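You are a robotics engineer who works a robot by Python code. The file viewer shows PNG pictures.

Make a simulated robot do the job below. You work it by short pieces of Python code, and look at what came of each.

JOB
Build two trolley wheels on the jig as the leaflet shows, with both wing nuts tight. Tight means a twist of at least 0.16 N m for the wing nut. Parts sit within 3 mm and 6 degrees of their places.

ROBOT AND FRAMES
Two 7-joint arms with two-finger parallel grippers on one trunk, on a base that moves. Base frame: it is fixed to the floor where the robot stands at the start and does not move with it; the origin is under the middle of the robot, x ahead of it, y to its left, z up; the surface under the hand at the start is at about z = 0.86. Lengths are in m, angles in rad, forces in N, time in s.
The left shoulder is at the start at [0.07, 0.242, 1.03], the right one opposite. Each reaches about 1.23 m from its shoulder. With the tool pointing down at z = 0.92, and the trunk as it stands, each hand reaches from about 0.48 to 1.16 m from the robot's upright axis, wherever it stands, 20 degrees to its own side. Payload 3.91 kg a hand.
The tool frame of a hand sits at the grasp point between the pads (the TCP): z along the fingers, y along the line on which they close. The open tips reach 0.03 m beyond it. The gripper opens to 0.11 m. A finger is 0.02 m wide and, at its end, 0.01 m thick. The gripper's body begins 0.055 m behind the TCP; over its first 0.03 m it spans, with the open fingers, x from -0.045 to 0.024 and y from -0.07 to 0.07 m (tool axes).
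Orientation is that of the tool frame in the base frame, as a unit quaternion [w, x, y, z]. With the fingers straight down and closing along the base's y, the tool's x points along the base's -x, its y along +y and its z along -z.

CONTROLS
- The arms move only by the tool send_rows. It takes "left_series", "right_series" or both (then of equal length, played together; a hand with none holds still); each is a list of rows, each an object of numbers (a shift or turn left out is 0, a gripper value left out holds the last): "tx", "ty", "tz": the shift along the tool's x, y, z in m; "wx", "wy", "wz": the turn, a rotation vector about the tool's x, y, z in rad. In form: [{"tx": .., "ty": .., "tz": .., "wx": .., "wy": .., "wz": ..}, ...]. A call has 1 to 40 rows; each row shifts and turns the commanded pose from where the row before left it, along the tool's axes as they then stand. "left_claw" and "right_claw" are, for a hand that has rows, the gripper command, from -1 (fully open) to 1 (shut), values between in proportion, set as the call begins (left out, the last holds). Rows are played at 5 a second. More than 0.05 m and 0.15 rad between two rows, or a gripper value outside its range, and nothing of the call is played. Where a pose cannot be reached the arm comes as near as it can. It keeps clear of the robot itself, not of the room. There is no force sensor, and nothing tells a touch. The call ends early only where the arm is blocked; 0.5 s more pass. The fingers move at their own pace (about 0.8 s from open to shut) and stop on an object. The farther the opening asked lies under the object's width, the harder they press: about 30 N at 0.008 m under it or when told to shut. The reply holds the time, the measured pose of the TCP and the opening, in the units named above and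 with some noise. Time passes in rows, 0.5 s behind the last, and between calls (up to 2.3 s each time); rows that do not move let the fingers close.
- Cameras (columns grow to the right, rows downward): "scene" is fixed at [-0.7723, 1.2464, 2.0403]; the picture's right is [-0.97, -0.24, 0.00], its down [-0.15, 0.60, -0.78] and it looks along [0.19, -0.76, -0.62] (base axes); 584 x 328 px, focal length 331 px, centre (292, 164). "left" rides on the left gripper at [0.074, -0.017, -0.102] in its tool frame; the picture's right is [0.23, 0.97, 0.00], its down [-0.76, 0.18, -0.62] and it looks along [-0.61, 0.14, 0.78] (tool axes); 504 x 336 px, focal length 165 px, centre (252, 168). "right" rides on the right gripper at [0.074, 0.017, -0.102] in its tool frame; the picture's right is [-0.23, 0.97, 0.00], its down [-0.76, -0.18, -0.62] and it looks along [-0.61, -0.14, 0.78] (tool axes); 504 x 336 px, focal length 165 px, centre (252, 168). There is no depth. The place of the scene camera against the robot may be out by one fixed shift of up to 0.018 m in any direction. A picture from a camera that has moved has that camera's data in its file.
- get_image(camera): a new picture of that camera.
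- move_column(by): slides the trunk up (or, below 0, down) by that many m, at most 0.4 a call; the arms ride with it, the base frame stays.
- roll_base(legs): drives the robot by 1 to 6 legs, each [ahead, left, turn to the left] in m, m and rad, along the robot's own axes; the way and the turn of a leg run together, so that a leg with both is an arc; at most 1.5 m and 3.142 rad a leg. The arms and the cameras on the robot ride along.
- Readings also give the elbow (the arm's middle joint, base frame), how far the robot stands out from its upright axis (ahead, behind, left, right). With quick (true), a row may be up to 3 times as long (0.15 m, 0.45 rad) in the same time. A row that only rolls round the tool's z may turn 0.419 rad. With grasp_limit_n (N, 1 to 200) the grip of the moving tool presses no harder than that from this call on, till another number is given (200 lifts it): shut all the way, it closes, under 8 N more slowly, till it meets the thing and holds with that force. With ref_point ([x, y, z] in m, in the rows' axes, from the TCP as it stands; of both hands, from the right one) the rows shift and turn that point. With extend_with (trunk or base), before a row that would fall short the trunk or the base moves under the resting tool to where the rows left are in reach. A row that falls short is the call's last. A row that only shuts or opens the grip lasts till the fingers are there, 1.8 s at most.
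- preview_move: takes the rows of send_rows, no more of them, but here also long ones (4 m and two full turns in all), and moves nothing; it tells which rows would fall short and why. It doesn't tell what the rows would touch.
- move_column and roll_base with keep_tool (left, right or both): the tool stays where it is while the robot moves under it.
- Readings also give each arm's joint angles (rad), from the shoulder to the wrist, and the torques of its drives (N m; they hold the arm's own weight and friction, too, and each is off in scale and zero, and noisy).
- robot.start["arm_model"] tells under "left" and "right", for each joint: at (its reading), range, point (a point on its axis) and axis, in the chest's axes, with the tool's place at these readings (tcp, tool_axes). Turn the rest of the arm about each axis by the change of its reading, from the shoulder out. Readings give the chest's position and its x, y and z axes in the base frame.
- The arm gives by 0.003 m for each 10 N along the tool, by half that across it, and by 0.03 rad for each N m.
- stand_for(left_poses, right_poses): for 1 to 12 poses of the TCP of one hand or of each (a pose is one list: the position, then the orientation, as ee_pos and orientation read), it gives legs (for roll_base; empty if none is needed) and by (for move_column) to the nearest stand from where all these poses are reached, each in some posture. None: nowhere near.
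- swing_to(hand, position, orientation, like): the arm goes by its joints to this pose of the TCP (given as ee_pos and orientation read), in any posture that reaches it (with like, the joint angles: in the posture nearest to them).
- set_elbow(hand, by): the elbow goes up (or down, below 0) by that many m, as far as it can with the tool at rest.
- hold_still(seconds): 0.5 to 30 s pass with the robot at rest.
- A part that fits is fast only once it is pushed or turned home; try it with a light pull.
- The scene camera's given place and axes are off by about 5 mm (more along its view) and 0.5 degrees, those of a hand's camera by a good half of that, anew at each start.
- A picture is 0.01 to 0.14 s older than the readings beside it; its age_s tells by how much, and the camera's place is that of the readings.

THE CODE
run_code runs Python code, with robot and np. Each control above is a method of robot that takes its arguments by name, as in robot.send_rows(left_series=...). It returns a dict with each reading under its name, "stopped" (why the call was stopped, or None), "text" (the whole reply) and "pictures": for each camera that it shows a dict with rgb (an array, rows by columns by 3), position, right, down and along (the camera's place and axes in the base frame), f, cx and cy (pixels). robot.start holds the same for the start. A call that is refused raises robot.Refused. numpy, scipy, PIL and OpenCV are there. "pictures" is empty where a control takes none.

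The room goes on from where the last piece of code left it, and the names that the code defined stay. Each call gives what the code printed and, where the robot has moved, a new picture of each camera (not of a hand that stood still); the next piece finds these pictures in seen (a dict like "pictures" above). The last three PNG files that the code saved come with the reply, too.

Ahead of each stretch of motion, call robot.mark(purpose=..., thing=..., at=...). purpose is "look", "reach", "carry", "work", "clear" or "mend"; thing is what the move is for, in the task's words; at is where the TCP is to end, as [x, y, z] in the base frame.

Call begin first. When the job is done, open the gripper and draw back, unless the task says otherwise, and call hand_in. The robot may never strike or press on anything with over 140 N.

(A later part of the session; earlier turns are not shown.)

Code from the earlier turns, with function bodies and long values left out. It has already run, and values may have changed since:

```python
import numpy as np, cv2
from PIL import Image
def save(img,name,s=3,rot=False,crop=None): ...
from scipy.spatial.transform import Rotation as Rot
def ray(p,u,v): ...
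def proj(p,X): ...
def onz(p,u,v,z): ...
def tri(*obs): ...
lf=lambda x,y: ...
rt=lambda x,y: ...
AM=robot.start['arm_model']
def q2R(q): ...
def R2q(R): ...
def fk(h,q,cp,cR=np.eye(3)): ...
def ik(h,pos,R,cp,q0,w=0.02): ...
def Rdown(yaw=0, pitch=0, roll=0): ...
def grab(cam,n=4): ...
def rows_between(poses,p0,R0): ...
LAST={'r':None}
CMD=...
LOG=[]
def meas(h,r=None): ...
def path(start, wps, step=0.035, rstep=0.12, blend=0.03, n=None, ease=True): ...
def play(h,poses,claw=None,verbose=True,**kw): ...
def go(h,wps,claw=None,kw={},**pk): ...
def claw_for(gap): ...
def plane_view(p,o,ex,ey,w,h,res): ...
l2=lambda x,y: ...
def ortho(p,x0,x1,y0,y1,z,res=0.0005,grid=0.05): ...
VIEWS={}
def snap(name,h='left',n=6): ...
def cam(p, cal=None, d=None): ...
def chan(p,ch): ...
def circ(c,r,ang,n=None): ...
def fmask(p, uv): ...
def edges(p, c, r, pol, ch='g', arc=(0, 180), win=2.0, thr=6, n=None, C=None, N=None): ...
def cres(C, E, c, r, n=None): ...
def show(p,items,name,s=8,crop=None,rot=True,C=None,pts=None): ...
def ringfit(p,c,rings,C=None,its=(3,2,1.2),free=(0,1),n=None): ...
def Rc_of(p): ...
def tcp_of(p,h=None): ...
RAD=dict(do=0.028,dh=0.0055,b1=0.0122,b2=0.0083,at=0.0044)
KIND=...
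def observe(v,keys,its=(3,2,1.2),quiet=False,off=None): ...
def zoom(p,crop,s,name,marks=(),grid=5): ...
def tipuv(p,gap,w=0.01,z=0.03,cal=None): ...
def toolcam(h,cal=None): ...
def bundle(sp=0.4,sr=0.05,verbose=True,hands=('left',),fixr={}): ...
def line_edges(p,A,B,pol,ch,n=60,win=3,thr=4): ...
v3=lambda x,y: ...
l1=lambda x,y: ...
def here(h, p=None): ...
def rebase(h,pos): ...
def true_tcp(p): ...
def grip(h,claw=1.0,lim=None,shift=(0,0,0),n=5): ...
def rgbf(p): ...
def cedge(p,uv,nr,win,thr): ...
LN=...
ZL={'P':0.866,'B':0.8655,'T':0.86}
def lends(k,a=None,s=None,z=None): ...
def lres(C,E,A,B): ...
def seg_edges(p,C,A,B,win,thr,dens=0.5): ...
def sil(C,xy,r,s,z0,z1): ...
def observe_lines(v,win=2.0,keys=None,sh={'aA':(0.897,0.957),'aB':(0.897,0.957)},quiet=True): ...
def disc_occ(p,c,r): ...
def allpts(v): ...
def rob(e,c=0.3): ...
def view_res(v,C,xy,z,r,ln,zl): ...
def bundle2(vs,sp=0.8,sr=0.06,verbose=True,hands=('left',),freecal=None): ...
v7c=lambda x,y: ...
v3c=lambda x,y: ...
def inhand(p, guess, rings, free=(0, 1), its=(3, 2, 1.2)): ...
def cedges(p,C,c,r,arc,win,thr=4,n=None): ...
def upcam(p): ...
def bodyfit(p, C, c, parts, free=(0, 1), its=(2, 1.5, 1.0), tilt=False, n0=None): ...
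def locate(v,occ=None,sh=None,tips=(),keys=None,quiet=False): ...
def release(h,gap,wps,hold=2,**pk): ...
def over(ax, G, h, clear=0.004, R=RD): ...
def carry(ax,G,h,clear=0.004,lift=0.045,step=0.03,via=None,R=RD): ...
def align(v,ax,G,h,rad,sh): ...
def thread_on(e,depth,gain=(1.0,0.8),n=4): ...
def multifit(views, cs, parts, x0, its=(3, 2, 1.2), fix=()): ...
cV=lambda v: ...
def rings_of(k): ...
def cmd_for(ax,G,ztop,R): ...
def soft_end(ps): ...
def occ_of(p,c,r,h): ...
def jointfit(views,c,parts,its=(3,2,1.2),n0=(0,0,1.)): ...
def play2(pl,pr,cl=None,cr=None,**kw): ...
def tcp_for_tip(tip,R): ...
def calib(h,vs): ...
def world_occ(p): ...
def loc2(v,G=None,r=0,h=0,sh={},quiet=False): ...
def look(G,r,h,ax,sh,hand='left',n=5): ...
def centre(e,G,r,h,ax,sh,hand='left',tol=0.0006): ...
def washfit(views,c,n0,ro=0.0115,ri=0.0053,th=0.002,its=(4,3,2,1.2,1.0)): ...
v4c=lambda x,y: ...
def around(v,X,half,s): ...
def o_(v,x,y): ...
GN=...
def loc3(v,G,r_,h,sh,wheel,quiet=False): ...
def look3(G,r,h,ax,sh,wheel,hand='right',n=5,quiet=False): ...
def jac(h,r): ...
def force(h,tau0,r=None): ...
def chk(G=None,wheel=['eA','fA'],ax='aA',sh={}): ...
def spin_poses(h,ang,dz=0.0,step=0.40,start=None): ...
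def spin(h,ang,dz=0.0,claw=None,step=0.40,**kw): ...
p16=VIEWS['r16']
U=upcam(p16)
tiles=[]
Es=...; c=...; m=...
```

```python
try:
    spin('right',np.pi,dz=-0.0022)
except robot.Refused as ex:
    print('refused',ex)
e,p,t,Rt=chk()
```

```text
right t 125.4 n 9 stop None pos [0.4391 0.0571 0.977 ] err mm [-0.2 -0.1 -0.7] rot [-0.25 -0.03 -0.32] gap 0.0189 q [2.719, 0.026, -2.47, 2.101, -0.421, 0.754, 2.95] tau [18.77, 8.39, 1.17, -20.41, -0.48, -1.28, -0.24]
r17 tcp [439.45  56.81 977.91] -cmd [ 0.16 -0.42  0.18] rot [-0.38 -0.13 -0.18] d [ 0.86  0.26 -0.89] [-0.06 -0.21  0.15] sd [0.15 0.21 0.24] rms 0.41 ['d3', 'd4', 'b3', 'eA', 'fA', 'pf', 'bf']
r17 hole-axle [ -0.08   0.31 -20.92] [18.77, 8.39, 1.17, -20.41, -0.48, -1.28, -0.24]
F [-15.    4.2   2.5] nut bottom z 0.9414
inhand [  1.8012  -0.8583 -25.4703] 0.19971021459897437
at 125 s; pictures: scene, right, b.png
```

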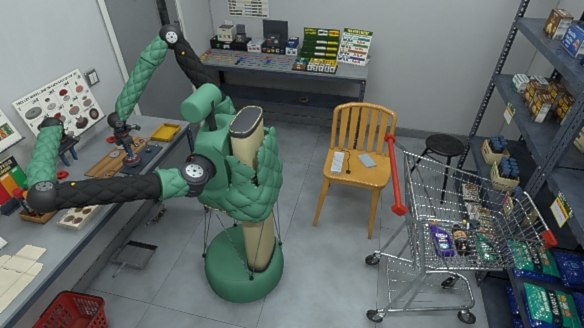

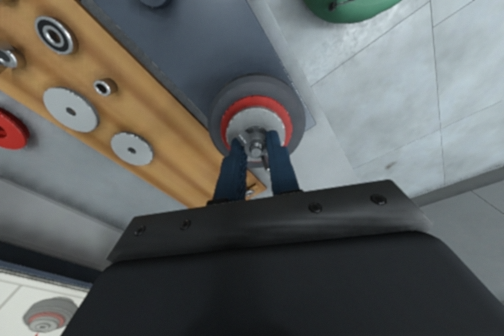

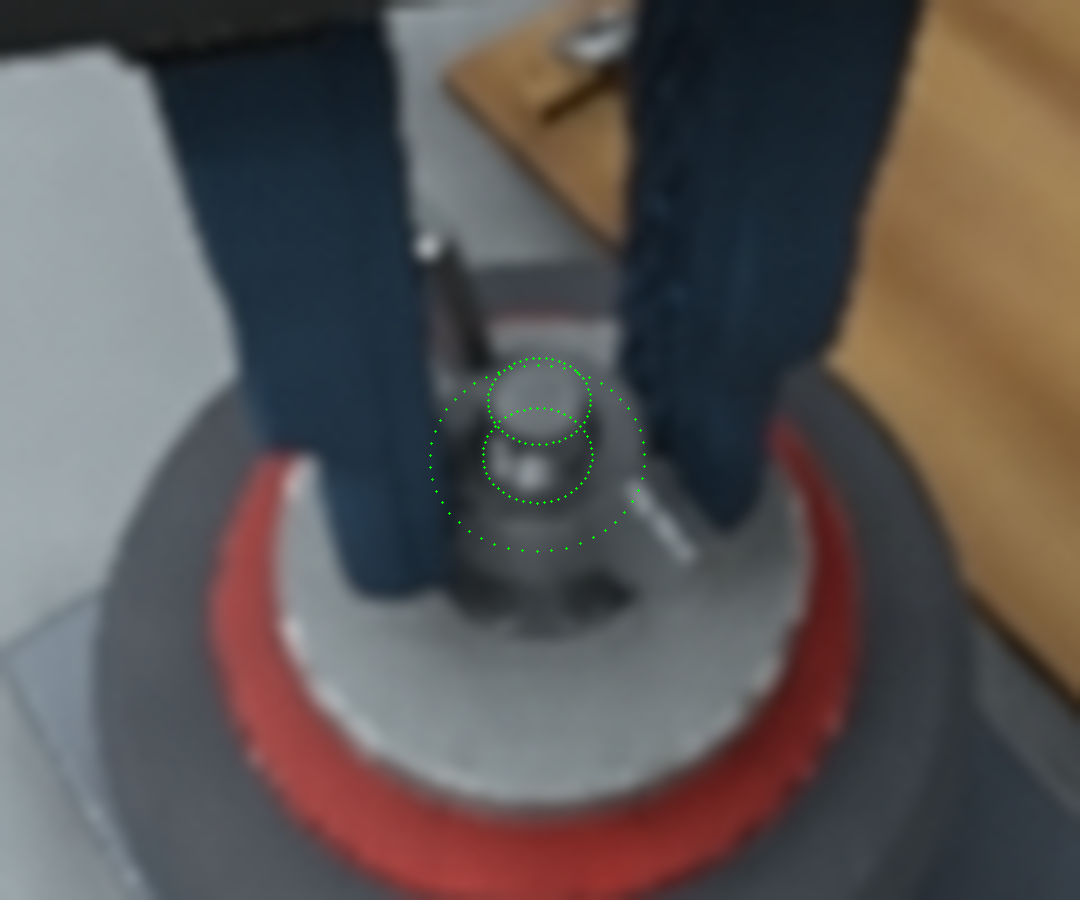

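```python
def taus(h='right',n=12):
    T=np.array([robot.get_image(camera='scene')[h+'_joint torques'] for i in range(n)]); return T.mean(0),T.std(0)
m,s=taus(); print('tau',m.round(2),s.round(2))
def spin(h,ang,dz=0.0,claw=None,step=0.40,hold=0,**kw):
    ps=[CMD[h]]*hold+spin_poses(h,ang,dz,step); rows=rows_between(ps,*CMD[h])
    rows=[{k:v for k,v in r.items() if abs(v)>1e-7} or dict(wz=0.0) for r in rows]
    a={h+'_series':rows}
    if claw is not None: a[h+'_claw']=float(claw)
    r=robot.send_rows(**a,**kw); LAST['r']=r; CMD[h]=(ps[-1][0].copy(),ps[-1][1].copy()); p,R=meas(h); LOG.append((h,CMD[h],r))
    print(h,'t',r['t'],'n',len(rows),'stop',r['stopped'],'pos',p,'err mm',((p-CMD[h][0])*1000).round(1),'rot',np.degrees(Rot.from_matrix(R@CMD[h][1].T).as_rotvec()).round(2),'gap',r[h+'_finger_gap'],'q',r[h+'_joint angles'],'tau',r[h+'_joint torques'])
    return r
print([l for l in LAST['r']['text'].split('\n') if 'allow' in l or 'elbow' in l])
print(robot.preview_move(right_series=[dict(wz=-0.3927)]*16)['text'])
```

```text
Traceback (most recent call last):
  File "code104", line 3, in <module>
    m,s=taus(); print('tau',m.round(2),s.round(2))
        ~~~~^^
  File "code104", line 2, in taus
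    T=np.array([robot.get_image(camera='scene')[h+'_joint torques'] for i in range(n)]); return T.mean(0),T.std(0)
                ~~~~~~~~~~~~~~~~~~~~~~~~~~~~~~~^^^^^^^^^^^^^^^^^^^^
KeyError: 'right_joint torques'
at 125 s; pictures: none, as the robot has not moved
```

```python
r=robot.get_image(camera='right'); print(r.keys()); print(r['text'][:600])
def spin(h,ang,dz=0.0,claw=None,step=0.40,hold=0,**kw):
    ps=[CMD[h]]*hold+spin_poses(h,ang,dz,step); rows=rows_between(ps,*CMD[h])
    rows=[{k:v for k,v in r.items() if abs(v)>1e-7} or dict(wz=0.0) for r in rows]
    a={h+'_series':rows}
    if claw is not None: a[h+'_claw']=float(claw)
    r=robot.send_rows(**a,**kw); LAST['r']=r; CMD[h]=(ps[-1][0].copy(),ps[-1][1].copy()); p,R=meas(h); LOG.append((h,CMD[h],r))
    print(h,'t',r['t'],'n',len(rows),'stop',r['stopped'],'pos',p,'err mm',((p-CMD[h][0])*1000).round(1),'rot',np.degrees(Rot.from_matrix(R@CMD[h][1].T).as_rotvec()).round(2),'gap',r[h+'_finger_gap'],'q',r[h+'_joint angles'],'tau',r[h+'_joint torques'])
    return r
print([l for l in LAST['r']['text'].split('\n') if 'allow' in l or 'elbow' in l])
r=robot.preview_move(right_series=[dict(wz=-0.3927)]*16); print(r.keys(), r['text'])
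```

```text
dict_keys(['stopped', 'text', 'taken', 'pictures'])
taken
['left_elbow: [0.3136, 0.6134, 1.1872]', 'right_elbow: [0.199, -0.2327, 1.511]', "right joints allow a turn about the tool's z of: [0.175, -6.283]"]
dict_keys(['stopped', 'text', 'every row is in reach', 'pictures']) every row is in reach
at 125 s; pictures: scene
```

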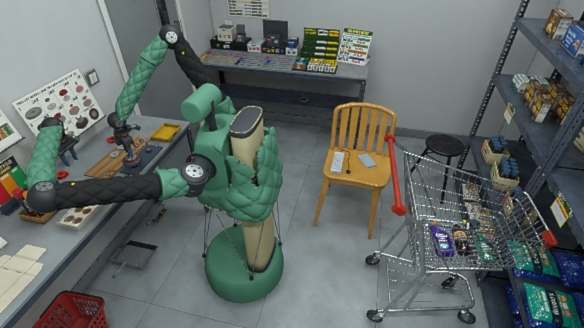

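```python
robot.mark(purpose='work',thing='wing nut',at=[0.4393,0.0572,0.980])
spin('right',-2*np.pi,dz=0.0022,claw=claw_for(0.060),hold=2)
e,p,t,Rt=chk()
print([l for l in LAST['r']['text'].split('\n') if 'allow' in l or 'elbow' in l])
```

```text
right t 130.1 n 19 stop None pos [0.44   0.0572 0.9782] err mm [ 0.7 -0.  -1.7] rot [ 0.22 -0.13  0.35] gap 0.0601 q [1.878, 0.457, -1.585, 2.105, -1.283, 1.536, -2.639] tau [29.18, -0.32, 10.05, -9.71, -0.04, -0.9, -0.18]
r18 tcp [439.13  57.13 978.76] -cmd [-0.15 -0.09 -1.17] rot [-0.1  -0.05  0.02] d [-0.22 -1.02 -1.98] [-0.15  0.05 -0.24] sd [0.13 0.22 0.21] rms 0.39 ['d3', 'd4', 'b3', 'eA', 'fA', 'pf', 'bf']
r18 hole-axle [ -0.43   0.76 -20.07] [29.18, -0.32, 10.05, -9.71, -0.04, -0.9, -0.18]
F [ 0.4 -0.  -0.3] nut bottom z 0.9423
inhand [  1.4949  -1.6069 -25.4703] 0.19775244663172958
['left_elbow: [0.3107, 0.6131, 1.1894]', 'right_elbow: [0.4259, -0.444, 1.1821]', "right joints allow a turn about the tool's z of: [6.283, -0.349]"]
at 130 s; pictures: scene, right, b.png
```

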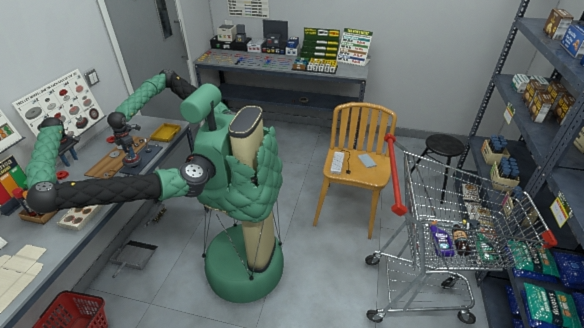

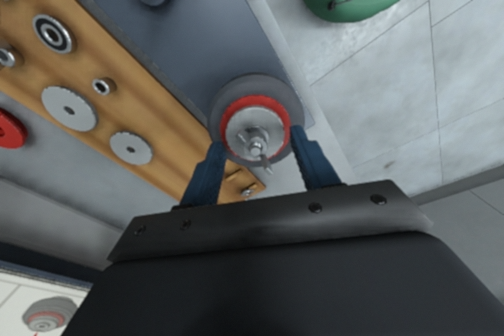

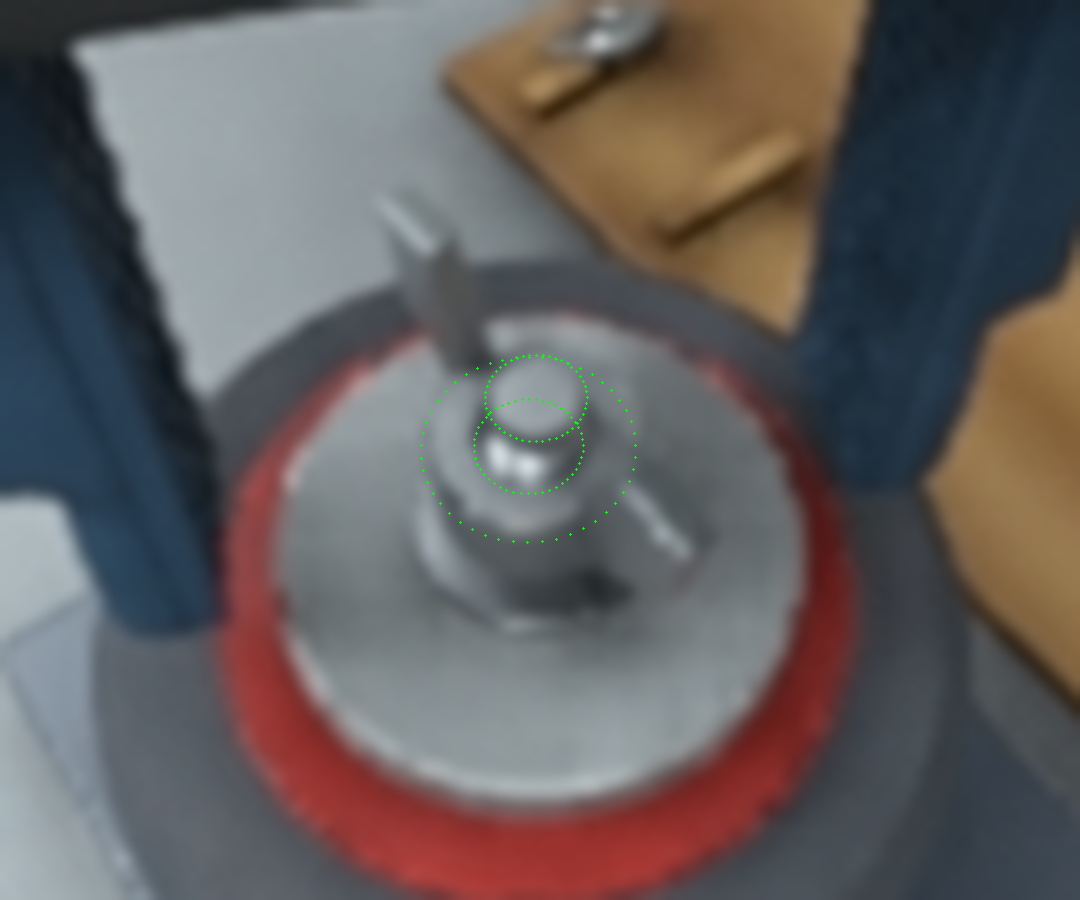

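```python
spin('right',2*np.pi,dz=-0.0018,claw=1.0,hold=5,grasp_limit_n=20)
e,p,t,Rt=chk()
```

```text
right t 136.5 n 22 stop None pos [0.4388 0.0553 0.9766] err mm [-0.5 -1.9 -1.5] rot [-0.23 -0.28 -0.07] gap 0.0188 q [2.707, 0.042, -2.456, 2.105, -0.457, 0.759, 2.981] tau [19.9, 10.85, 3.67, -22.85, 0.12, -1.63, -0.49]
r19 tcp [439.28  56.58 976.83] -cmd [-0.   -0.65 -1.3 ] rot [-0.37 -0.18  0.87] d [ 1.2  -0.7  -1.23] [-0.09 -0.02  1.03] sd [0.13 0.21 0.21] rms 0.66 ['d3', 'd4', 'b3', 'eA', 'fA', 'pf', 'bf']
r19 hole-axle [ -0.23   0.09 -22.  ] [19.9, 10.85, 3.67, -22.85, 0.12, -1.63, -0.49]
F [-13.7   0.5  -2.6] nut bottom z 0.9404
inhand [  2.0327  -0.6928 -25.4703] 0.2650808123174055
at 136 s; pictures: scene, right, b.png
```

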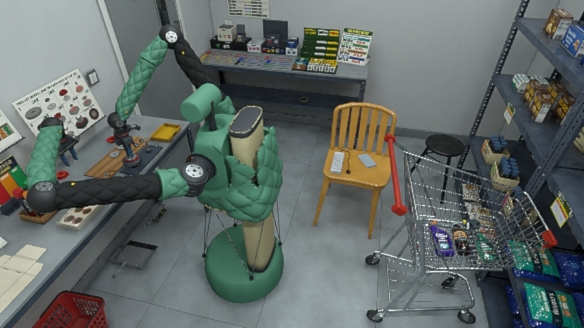

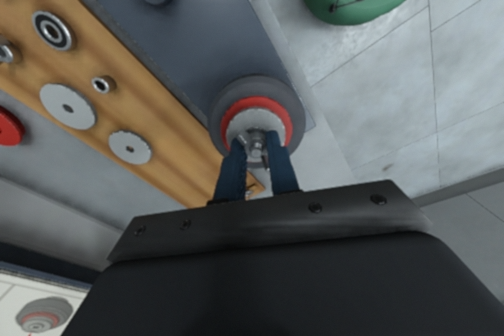

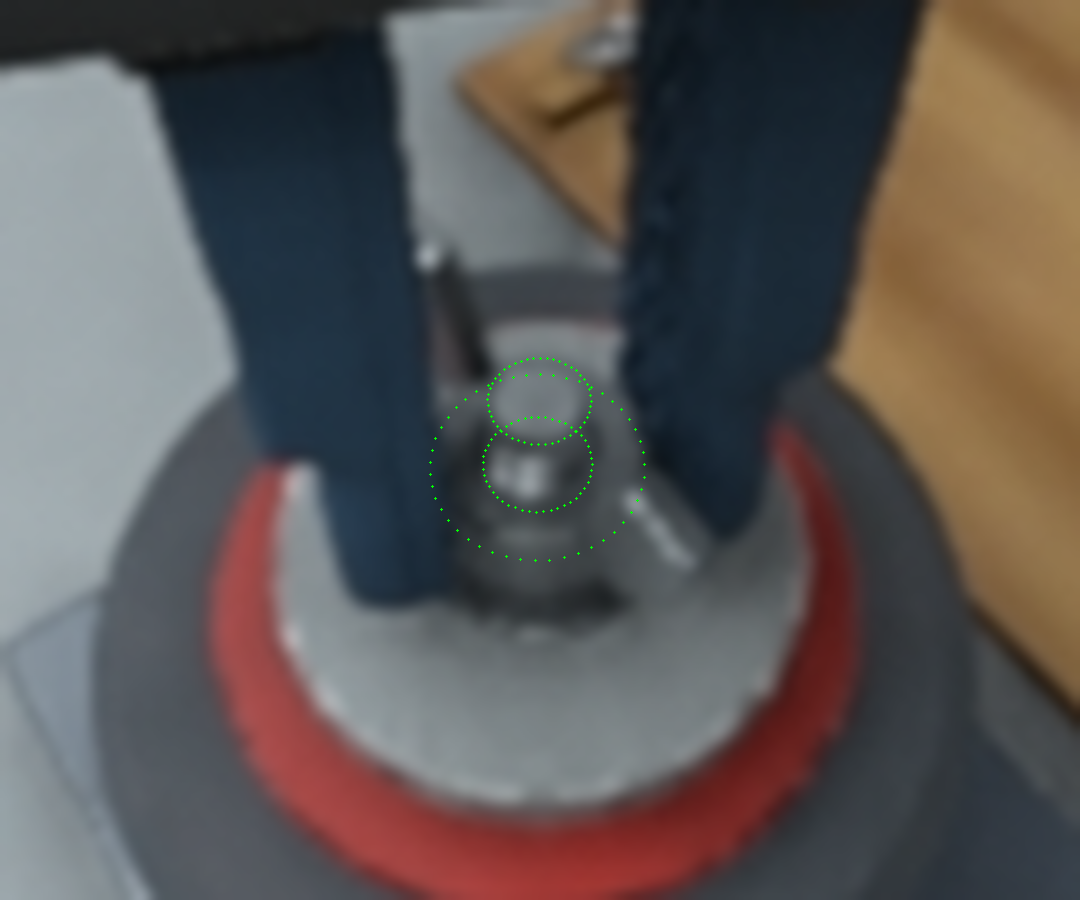

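```python
spin('right',-2*np.pi,dz=0.0012,claw=claw_for(0.060),hold=2)
e,p,t,Rt=chk(); Image.open('b.png').save('a.png')
spin('right',2*np.pi,dz=-0.0015,claw=1.0,hold=5,grasp_limit_n=20)
e,p,t,Rt=chk()
```

```text
right t 141.3 n 19 stop None pos [0.4394 0.056  0.9779] err mm [ 0.1 -1.2 -1.4] rot [ 0.05 -0.51  0.35] gap 0.0598 q [1.878, 0.456, -1.581, 2.105, -1.286, 1.539, -2.635] tau [27.64, -1.09, 9.46, -10.53, 0.05, -0.83, -0.23]
r20 tcp [439.74  57.96 978.48] -cmd [ 0.46  0.73 -0.85] rot [-0.05  0.06 -0.01] d [-0.07  1.46 -1.13] [-0.03  0.41 -0.38] sd [0.15 0.19 0.22] rms 0.49 ['d3', 'd4', 'b3', 'eA', 'fA', 'pf', 'bf']
r20 hole-axle [  0.13   1.61 -20.35] [27.64, -1.09, 9.46, -10.53, 0.05, -0.83, -0.23]
F [ 0.1 -0.1  1.6] nut bottom z 0.942
inhand [  0.8776   0.0099 -25.4703] 0.2096919771260991
right t 147.8 n 22 stop None pos [0.4384 0.0563 0.9774] err mm [-0.9 -0.9 -0.4] rot [ 0.1   0.06 -0.07] gap 0.0188 q [2.691, 0.061, -2.442, 2.105, -0.483, 0.768, 3.002] tau [21.22, 11.66, 1.25, -21.98, -0.43, -0.98, -0.18]
r21 tcp [439.59  57.01 976.6 ] -cmd [ 0.31 -0.22 -1.24] rot [-0.08  0.03  0.09] d [ 1.46  0.6  -1.79] [-0.14 -0.07  0.17] sd [0.14 0.23 0.24] rms 0.41 ['d3', 'd4', 'b3', 'eA', 'fA', 'pf', 'bf']
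r21 hole-axle [ -0.01   0.65 -22.24] [21.22, 11.66, 1.25, -21.98, -0.43, -0.98, -0.18]
F [-14.6   5.6  -3.3] nut bottom z 0.9401
inhand [  0.6323  -0.4967 -25.4703] 0.23092696413162364
at 148 s; pictures: scene, a.png, b.png
```

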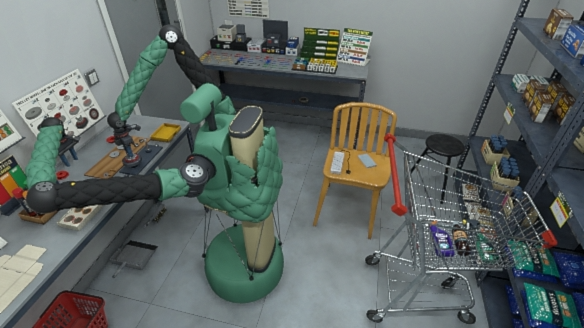

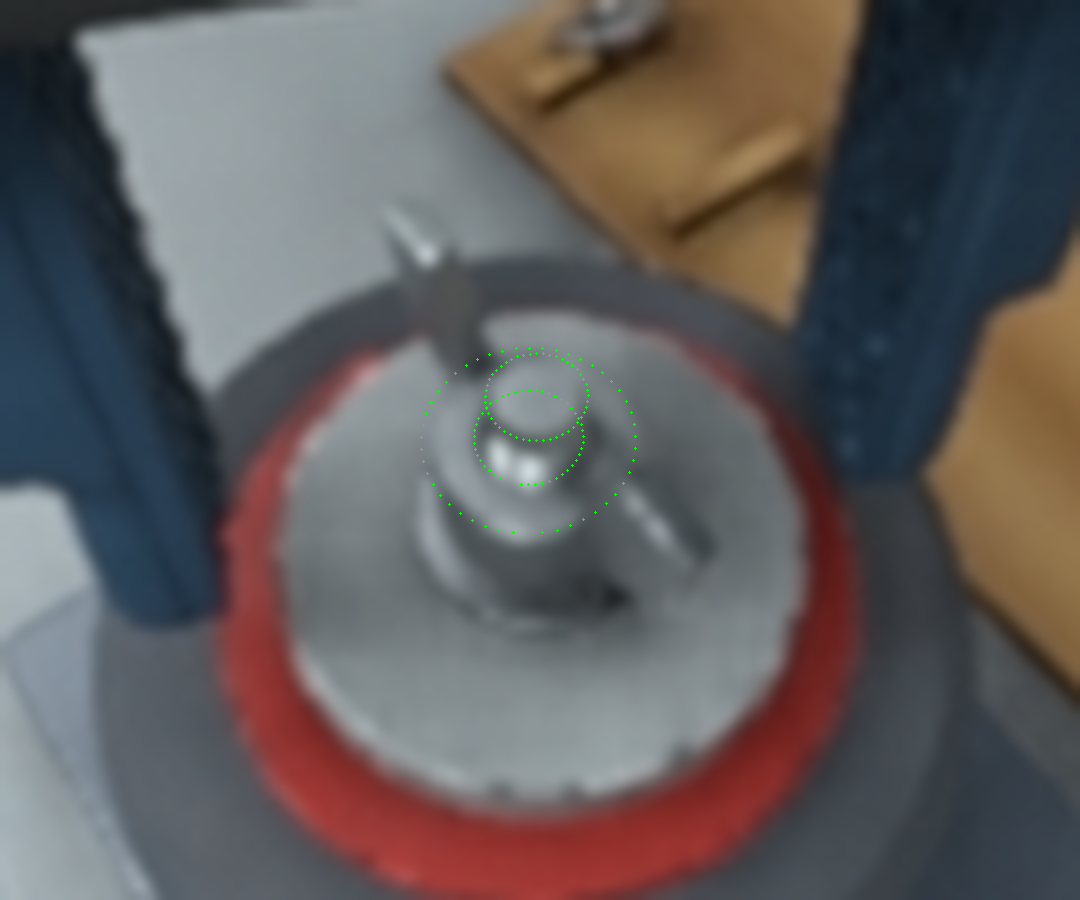

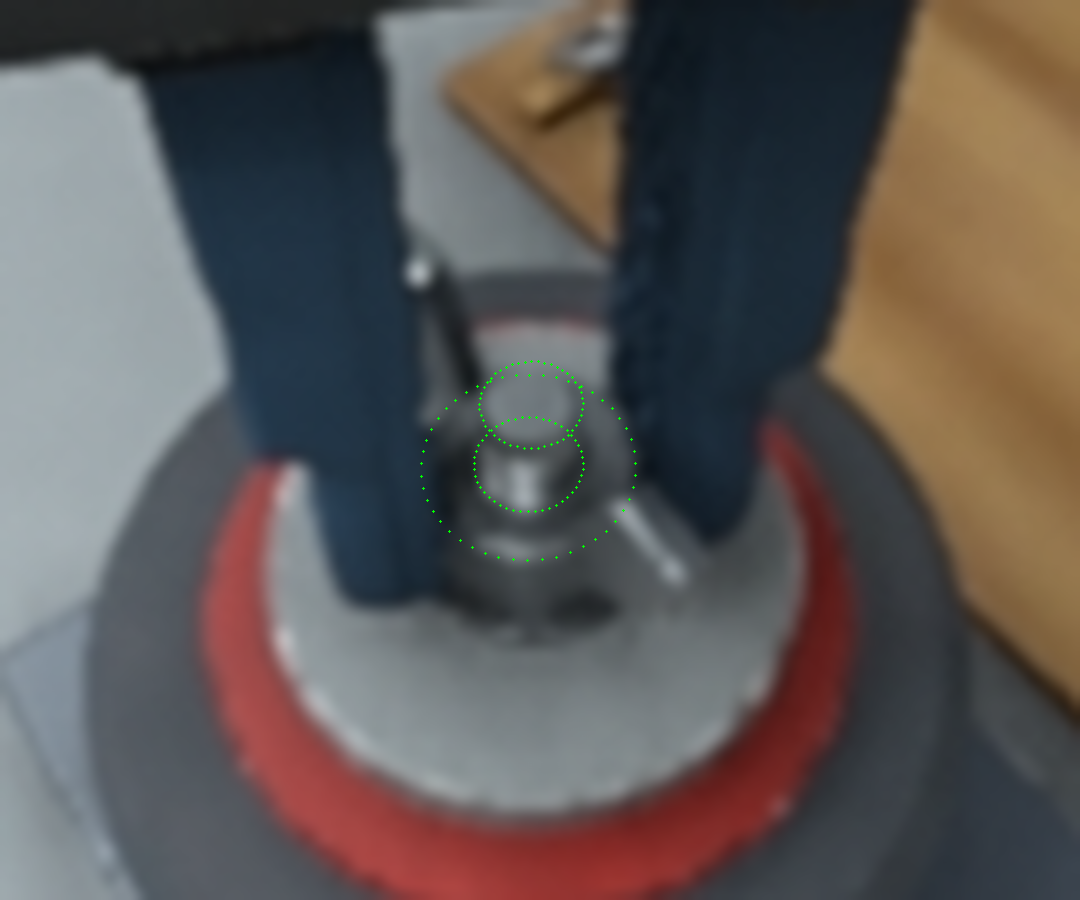

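```python
spin('right',-2*np.pi,dz=0.0008,claw=claw_for(0.060),hold=2)
e,p,t,Rt=chk(); Image.open('b.png').save('a.png')
spin('right',np.pi,dz=-0.0007,claw=1.0,hold=5,grasp_limit_n=20)
e,p,t,Rt=chk()
```

```text
right t 152.5 n 19 stop None pos [0.4389 0.0565 0.9785] err mm [-0.4 -0.7 -0.1] rot [ 0.03 -0.25  0.35] gap 0.0595 q [1.868, 0.456, -1.573, 2.103, -1.288, 1.545, -2.634] tau [29.81, -1.37, 9.6, -8.7, -0.2, -0.84, -0.18]
r22 tcp [439.4   57.54 977.69] -cmd [ 0.12  0.31 -0.95] rot [-0.16 -0.1   0.14] d [ 0.19 -1.08 -1.12] [-0.22  0.03 -0.07] sd [0.13 0.22 0.21] rms 0.4 ['d3', 'd4', 'b3', 'eA', 'fA', 'pf', 'bf']
r22 hole-axle [ -0.14   1.14 -21.15] [29.81, -1.37, 9.6, -8.7, -0.2, -0.84, -0.18]
F [ 0.7 -0.1  0.2] nut bottom z 0.9412
inhand [ -0.1933  -1.1699 -25.4703] 0.22117570420515958
right t 157.5 n 14 stop None pos [0.4384 0.0562 0.9763] err mm [-0.9 -1.  -1.6] rot [-0.32  0.07 -0.42] gap 0.019 q [2.187, 0.403, -1.909, 2.101, -1.11, 1.25, 0.4] tau [26.28, -4.15, 8.21, -16.01, -0.78, -1.59, -0.45]
r23 tcp [440.31  57.69 976.89] -cmd [ 1.02  0.46 -1.05] rot [-0.48  0.01 -0.02] d [ 1.92  1.98 -0.93] [-0.24 -0.01  0.38] sd [0.18 0.13 0.19] rms 0.49 ['d3', 'd4', 'b3', 'eA', 'fA', 'pf', 'pl', 'bf', 'br']
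r23 hole-axle [  0.13   0.23 -21.94] [26.28, -4.15, 8.21, -16.01, -0.78, -1.59, -0.45]
F [-6.8 -5.1  4. ] nut bottom z 0.9404
inhand [  0.7924  -0.6424 -25.4703] 0.18663925434718054
at 157 s; pictures: scene, right, a.png, b.png
```

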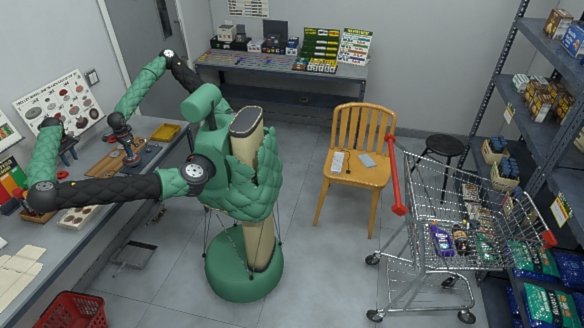

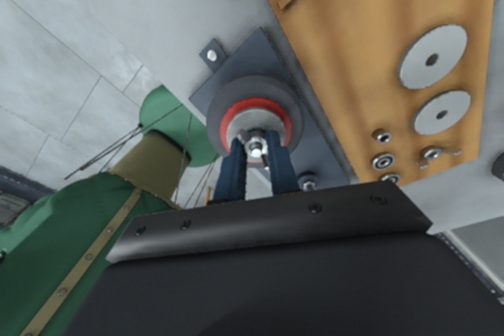

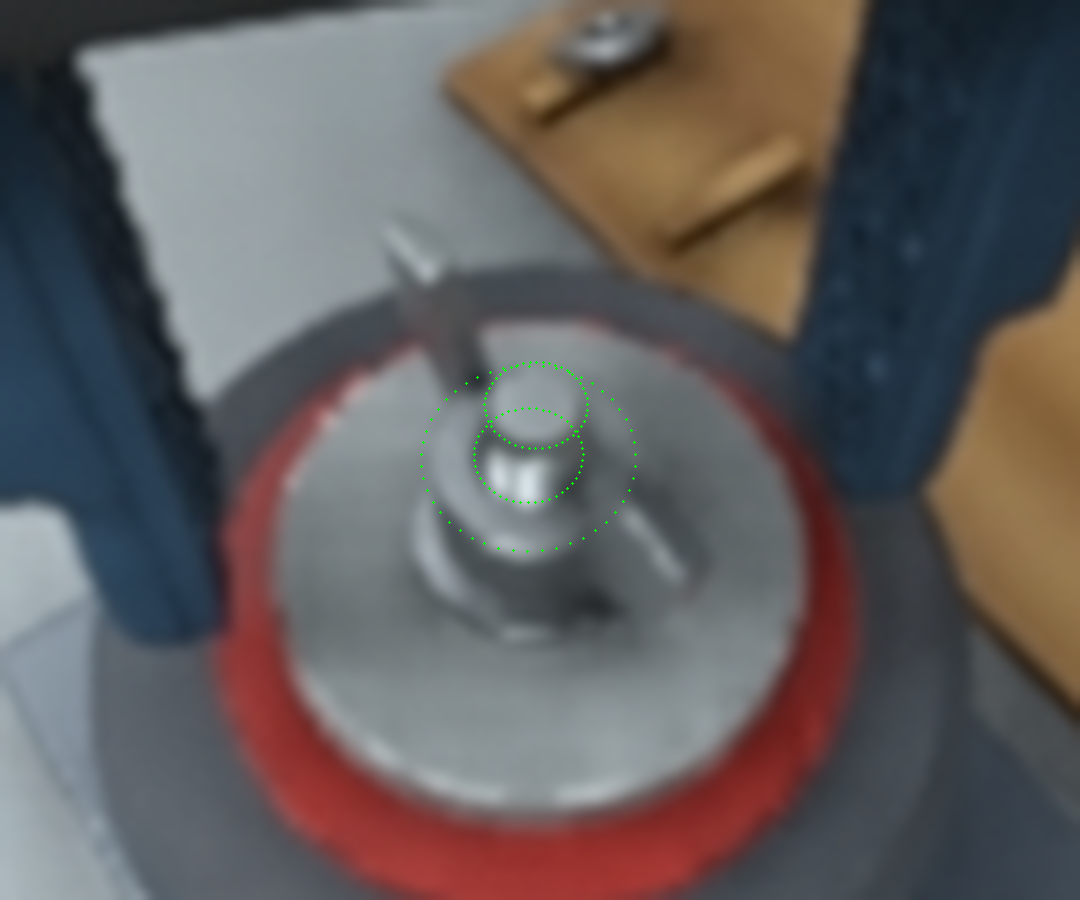

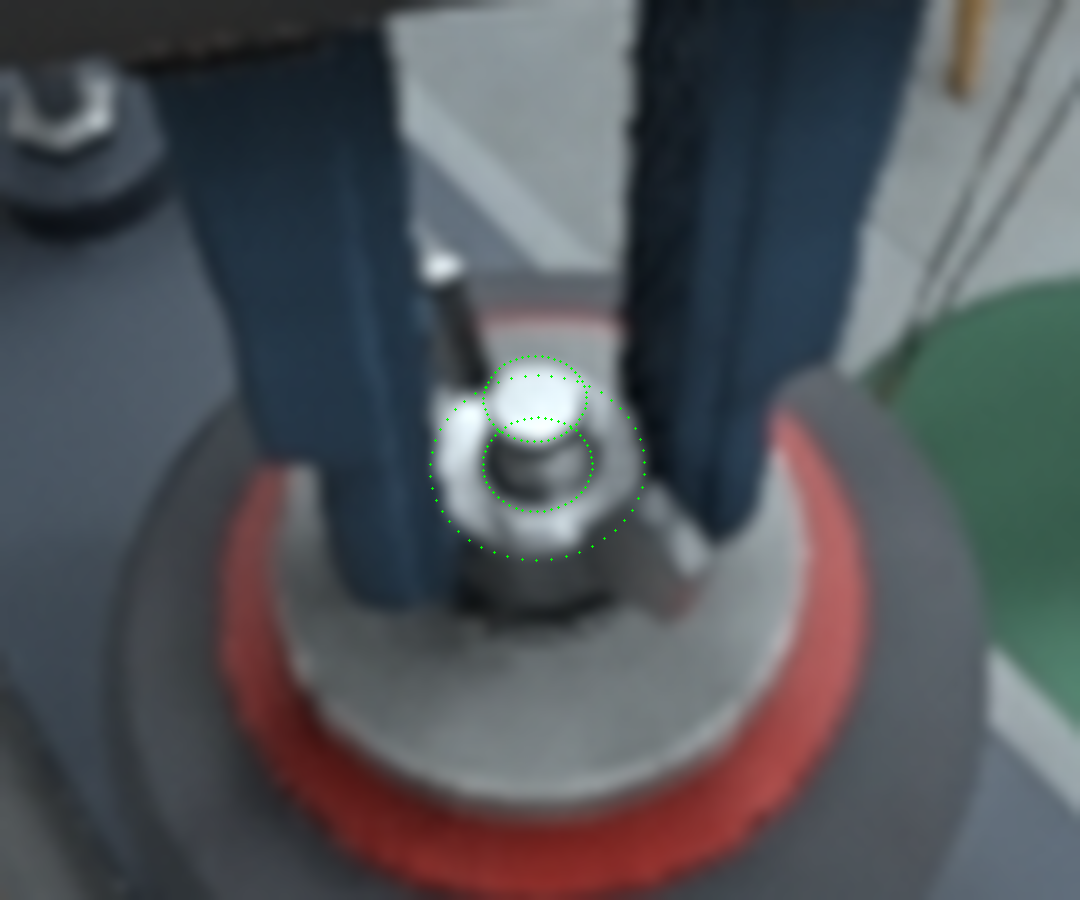

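```python
spin('right',np.pi/2,dz=-0.0004,step=0.33)
e,p,t,Rt=chk()
```

```text
right t 159.1 n 6 stop None pos [0.4384 0.0566 0.9758] err mm [-0.9 -0.6 -1.7] rot [-0.2   0.16 -0.07] gap 0.0189 q [2.412, 0.3, -2.145, 2.101, -0.922, 1.033, 1.817] tau [23.47, 1.57, 5.73, -20.67, -0.7, -1.5, -0.42]
r24 tcp [439.96  56.76 975.5 ] -cmd [ 0.68 -0.46 -2.03] rot [-0.08 -0.31  0.41] d [ 0.42  0.35 -1.71] [ 0.1  -0.42  0.63] sd [0.83 0.45 0.5 ] rms 0.66 ['eA', 'fA', 'bl']
r24 hole-axle [ -0.24   0.23 -23.33] [23.47, 1.57, 5.73, -20.67, -0.7, -1.5, -0.42]
F [-12.2  -2.5   3. ] nut bottom z 0.939
inhand [  1.0967  -0.37   -25.4703] 0.28342791880927287
at 159 s; pictures: scene, right, b.png
```

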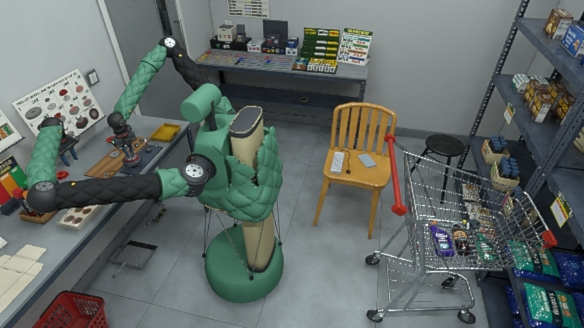

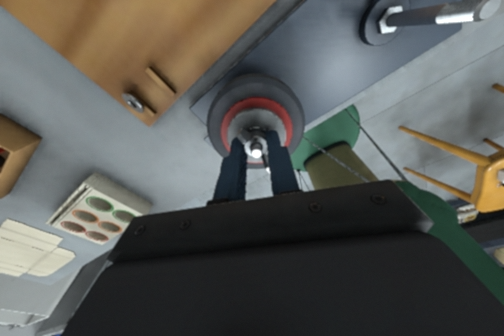

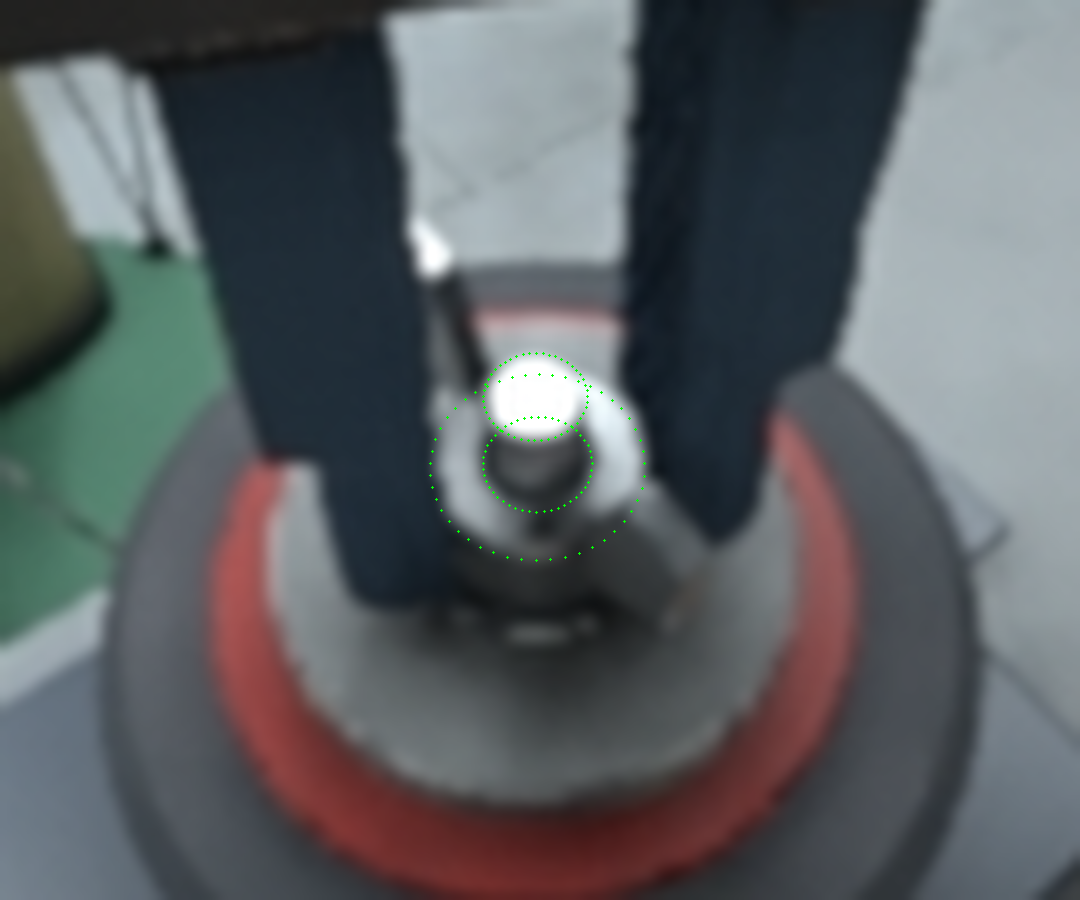

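```python
spin('right',np.pi/2,dz=-0.0002,step=0.33)
e,p,t,Rt=chk()
```

```text
right t 160.7 n 6 stop None pos [0.438  0.0574 0.9753] err mm [-1.3  0.2 -2. ] rot [0.   0.   0.09] gap 0.0189 q [2.683, 0.068, -2.433, 2.103, -0.506, 0.777, 3.023] tau [22.11, 11.75, 1.72, -25.65, -0.76, -1.28, -0.07]
r25 tcp [439.53  56.97 975.37] -cmd [ 0.25 -0.26 -1.97] rot [-0.46 -0.02 -0.07] d [ 0.44  0.44 -1.67] [-0.24 -0.    0.01] sd [0.12 0.22 0.21] rms 0.37 ['d3', 'd4', 'b3', 'eA', 'fA', 'pf', 'bf']
r25 hole-axle [ -0.04   0.43 -23.47] [22.11, 11.75, 1.72, -25.65, -0.76, -1.28, -0.07]
F [-18.2   4.6  -6. ] nut bottom z 0.9389
inhand [  0.5273  -0.4631 -25.4703] 0.1984752320746549
at 161 s; pictures: scene, right, b.png
```

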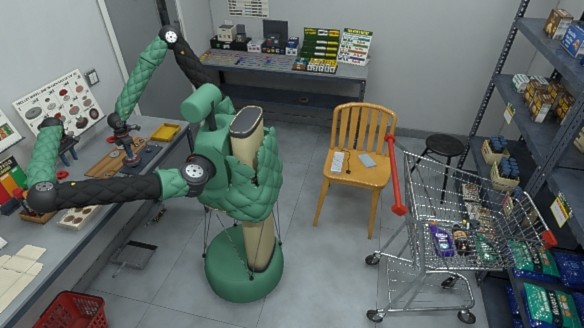

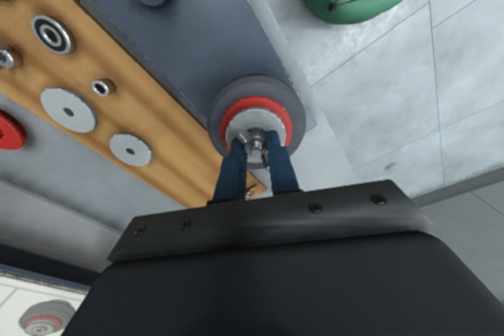

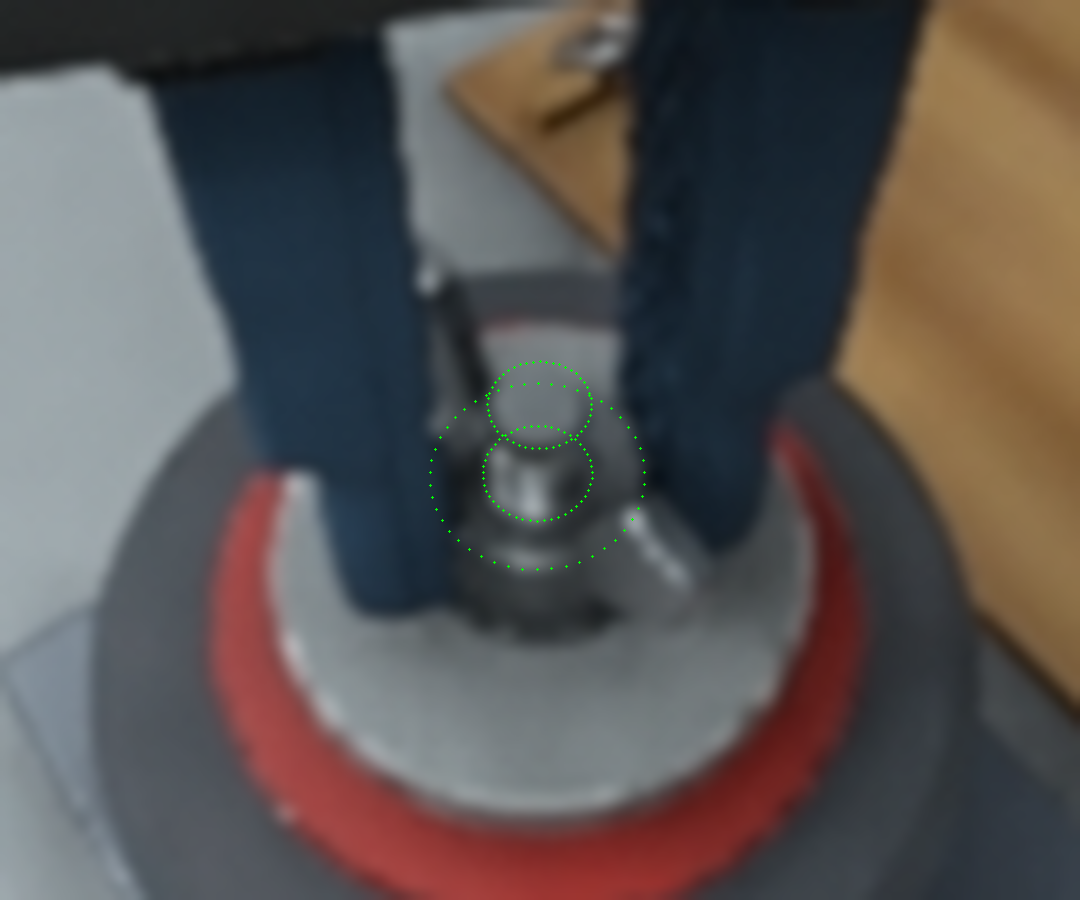

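```python
spin('right',-2*np.pi,dz=0.0006,claw=claw_for(0.060),hold=2)
e,p,t,Rt=chk(); Image.open('b.png').save('a.png')
spin('right',np.pi/3,dz=-0.0002,claw=1.0,hold=5,step=0.27,grasp_limit_n=20)
e,p,t,Rt=chk()
```

```text
right t 165.2 n 19 stop None pos [0.4376 0.0549 0.9757] err mm [-1.7 -2.3 -2.2] rot [0.   0.   0.09] gap 0.0601 q [1.869, 0.459, -1.576, 2.107, -1.286, 1.545, -2.632] tau [28.93, -2.81, 9.61, -10.74, 0.07, -1.02, -0.19]
r26 tcp [438.73  55.92 975.49] -cmd [-0.55 -1.3  -2.45] rot [-0.31  0.05 -0.03] d [ 0.71 -1.29 -1.85] [-0.15 -0.   -0.14] sd [0.13 0.22 0.2 ] rms 0.42 ['d3', 'd4', 'b3', 'eA', 'fA', 'pf', 'bf']
r26 hole-axle [ -0.87  -0.54 -23.35] [28.93, -2.81, 9.61, -10.74, 0.07, -1.02, -0.19]
F [ 0.4 -1.5  0.4] nut bottom z 0.939
inhand [  2.0019  -1.1657 -25.4703] 0.16314328228635788
right t 169.3 n 10 stop None pos [0.4403 0.0576 0.9762] err mm [ 1.   0.4 -1.5] rot [-0.09 -0.46  5.78] gap 0.0344 q [1.948, 0.45, -1.662, 2.107, -1.258, 1.466, -1.7] tau [29.41, 3.58, 9.08, -12.0, 1.33, -0.49, 3.21]
r27 tcp [439.63  59.14 976.22] -cmd [ 0.35  1.91 -1.52] rot [-0.04 -0.39  5.67] d [ 0.08  0.   -0.82] [0.05 0.06 0.23] sd [0.15 0.14 0.21] rms 0.42 ['b3', 'b4', 'eA', 'fA', 'pf', 'pl', 'pr', 'bl', 'br']
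r27 hole-axle [  0.47   2.37 -22.61] [29.41, 3.58, 9.08, -12.0, 1.33, -0.49, 3.21]
F [ 3.   3.7 -3.2] nut bottom z 0.9398
inhand [  1.4602  -1.0101 -25.4703] 0.3061340393607007
at 169 s; pictures: scene, right, a.png, b.png
```

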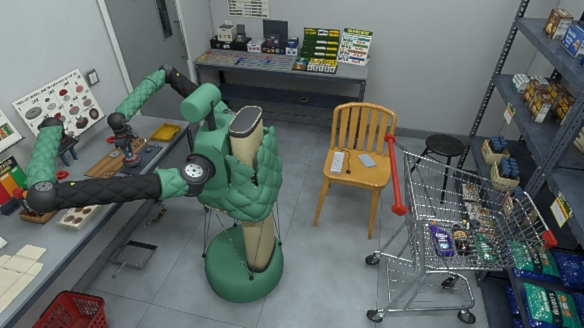

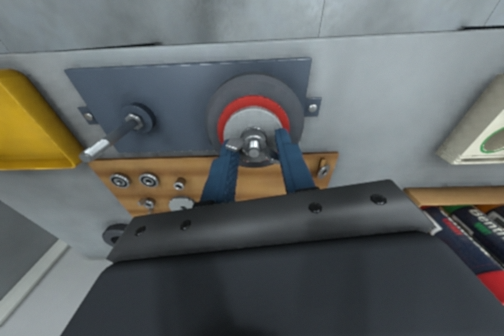

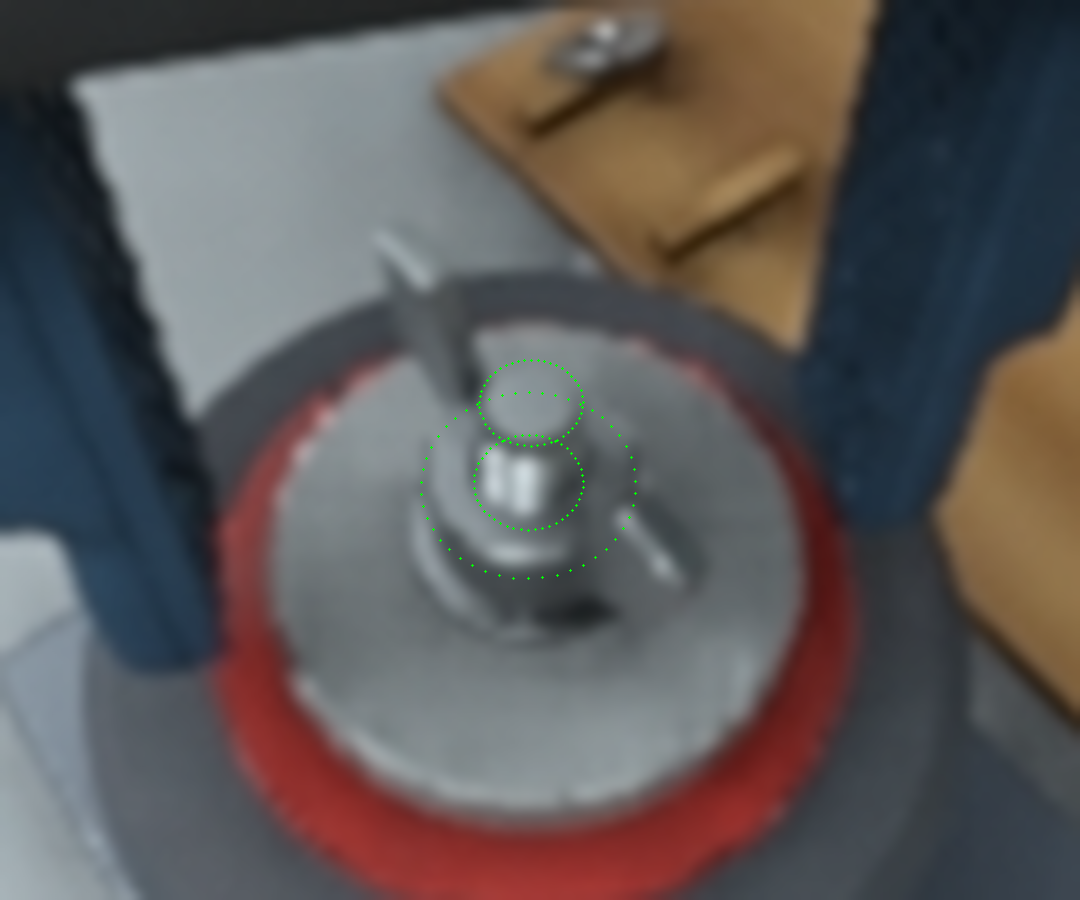

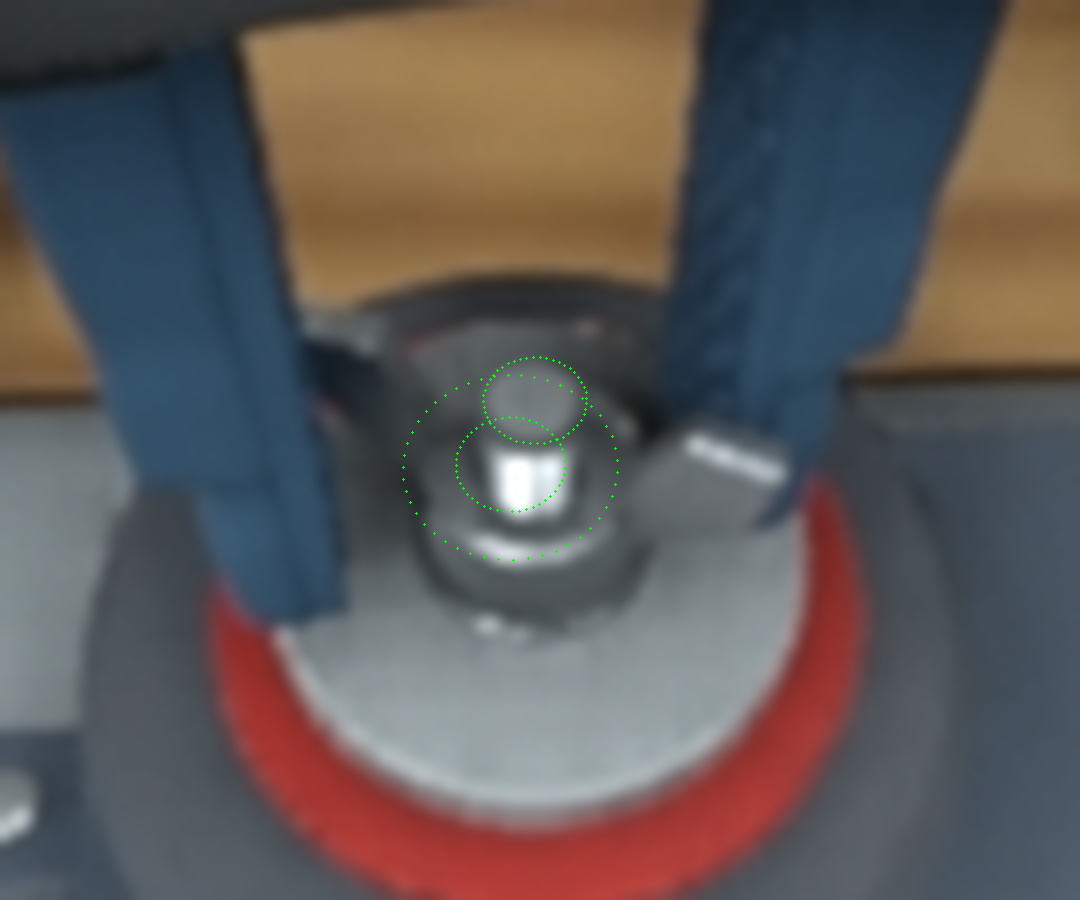

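```python
c0,R0=CMD['right']; R1=Rdown(13)
robot.mark(purpose='clear',thing='wing nut',at=[0.47,0.05,1.005])
ps=[(c0,R1)]*3+path((c0,R1),[(c0+[0.002,0,0.028],R1),(np.array([0.50,0.04,1.008]),Rdown(8))],step=0.025,blend=0.015)
play('right',ps,claw_for(0.068))
print(LAST['r']['right_joint torques'])
p=snap('r28','right',5); t,Rt=loc3('r28',None,0,0,{},['eA','fA'])
save(p['rgb'],'a.png',s=3,rot=True)
print(KIND,RAD,LN,ZL)
```

```text
right t 171.5 n 8 stop None pos [0.5002 0.0387 1.0066] err mm [ 0.2 -1.3 -1.4] rot [-0.34 -0.14  0.26] gap 0.0679
[29.87, -1.53, 10.14, -10.01, -0.07, -1.01, -0.12]
r28 tcp [ 499.13   40.01 1005.9 ] -cmd [-0.87  0.01 -2.1 ] rot [-0.34  0.09  0.17] d [-0.07  0.82 -2.12] [-0.05  0.04 -0.04] sd [0.16 0.15 0.18] rms 0.35 ['d3', 'd4', 'b3', 'b4', 'eA', 'fA', 'pf', 'pr', 'bf', 'bl', 'br']
{'d': [('do', 1, 'b', (0, 100)), ('dh', -1, 'g', (0, 180))], 'b': [('b1', -1, 'g', (0, 180)), ('b2', 1, 'g', (0, 180))], 'a': [('at', 1, 'g', (0, 100))], 'u': [('uf', 1, 'r', (0, 90)), ('up', -1, 'R', (0, 180))], 's': [('so', 1, 'b', (0, 90)), ('si', -1, 'g', (0, 180))], 't': [('ti', -1, 'g', (0, 180))], 'e': [('ed', 1, 'G', (0, 180))], 'f': [('fr', 1, 'r', (0, 180))]} {'do': np.float64(0.027756369102276128), 'dh': np.float64(0.0052062570183240686), 'b1': np.float64(0.012110781742151444), 'b2': np.float64(0.008247650674366296), 'at': np.float64(0.004367123336864148), 'sh': np.float64(0.004621421465440522), 'uf': np.float64(0.03463852518765978), 'up': np.float64(0.015101852042318311), 'so': 0.0078, 'si': 0.0053, 'ed': 0.0279, 'fr': 0.0349} {'pf': [0, np.float64(0.4949283936292802), np.float64(0.0024053134292600017), (-0.14, 0.11), 'P', -1], 'pl': [1, np.float64(0.11999040342091466), np.float64(-0.0025852615480464547), (0.395, 0.49), 'P', -1], 'pr': [1, np.float64(-0.15009899591474093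), np.float64(0.0023830680448589377), (0.395, 0.49), 'P', 1], 'bf': [0, np.float64(0.6692927687873576), np.float64(0.0029760947986656383), (-0.19, 0.175), 'B', -1], 'bl': [1, np.float64(0.18451773188022622), np.float64(-0.002603972675212454), (0.515, 0.66), 'B', -1], 'br': [1, np.float64(-0.21495071668726753), np.float64(0.0007869427377136864), (0.515, 0.66), 'B', 1]} {'P': np.float64(0.8681011720145502), 'B': np.float64(0.8649424428556408), 'T': np.float64(0.8559794211202961)}
at 171 s; pictures: scene, right, a.png
```

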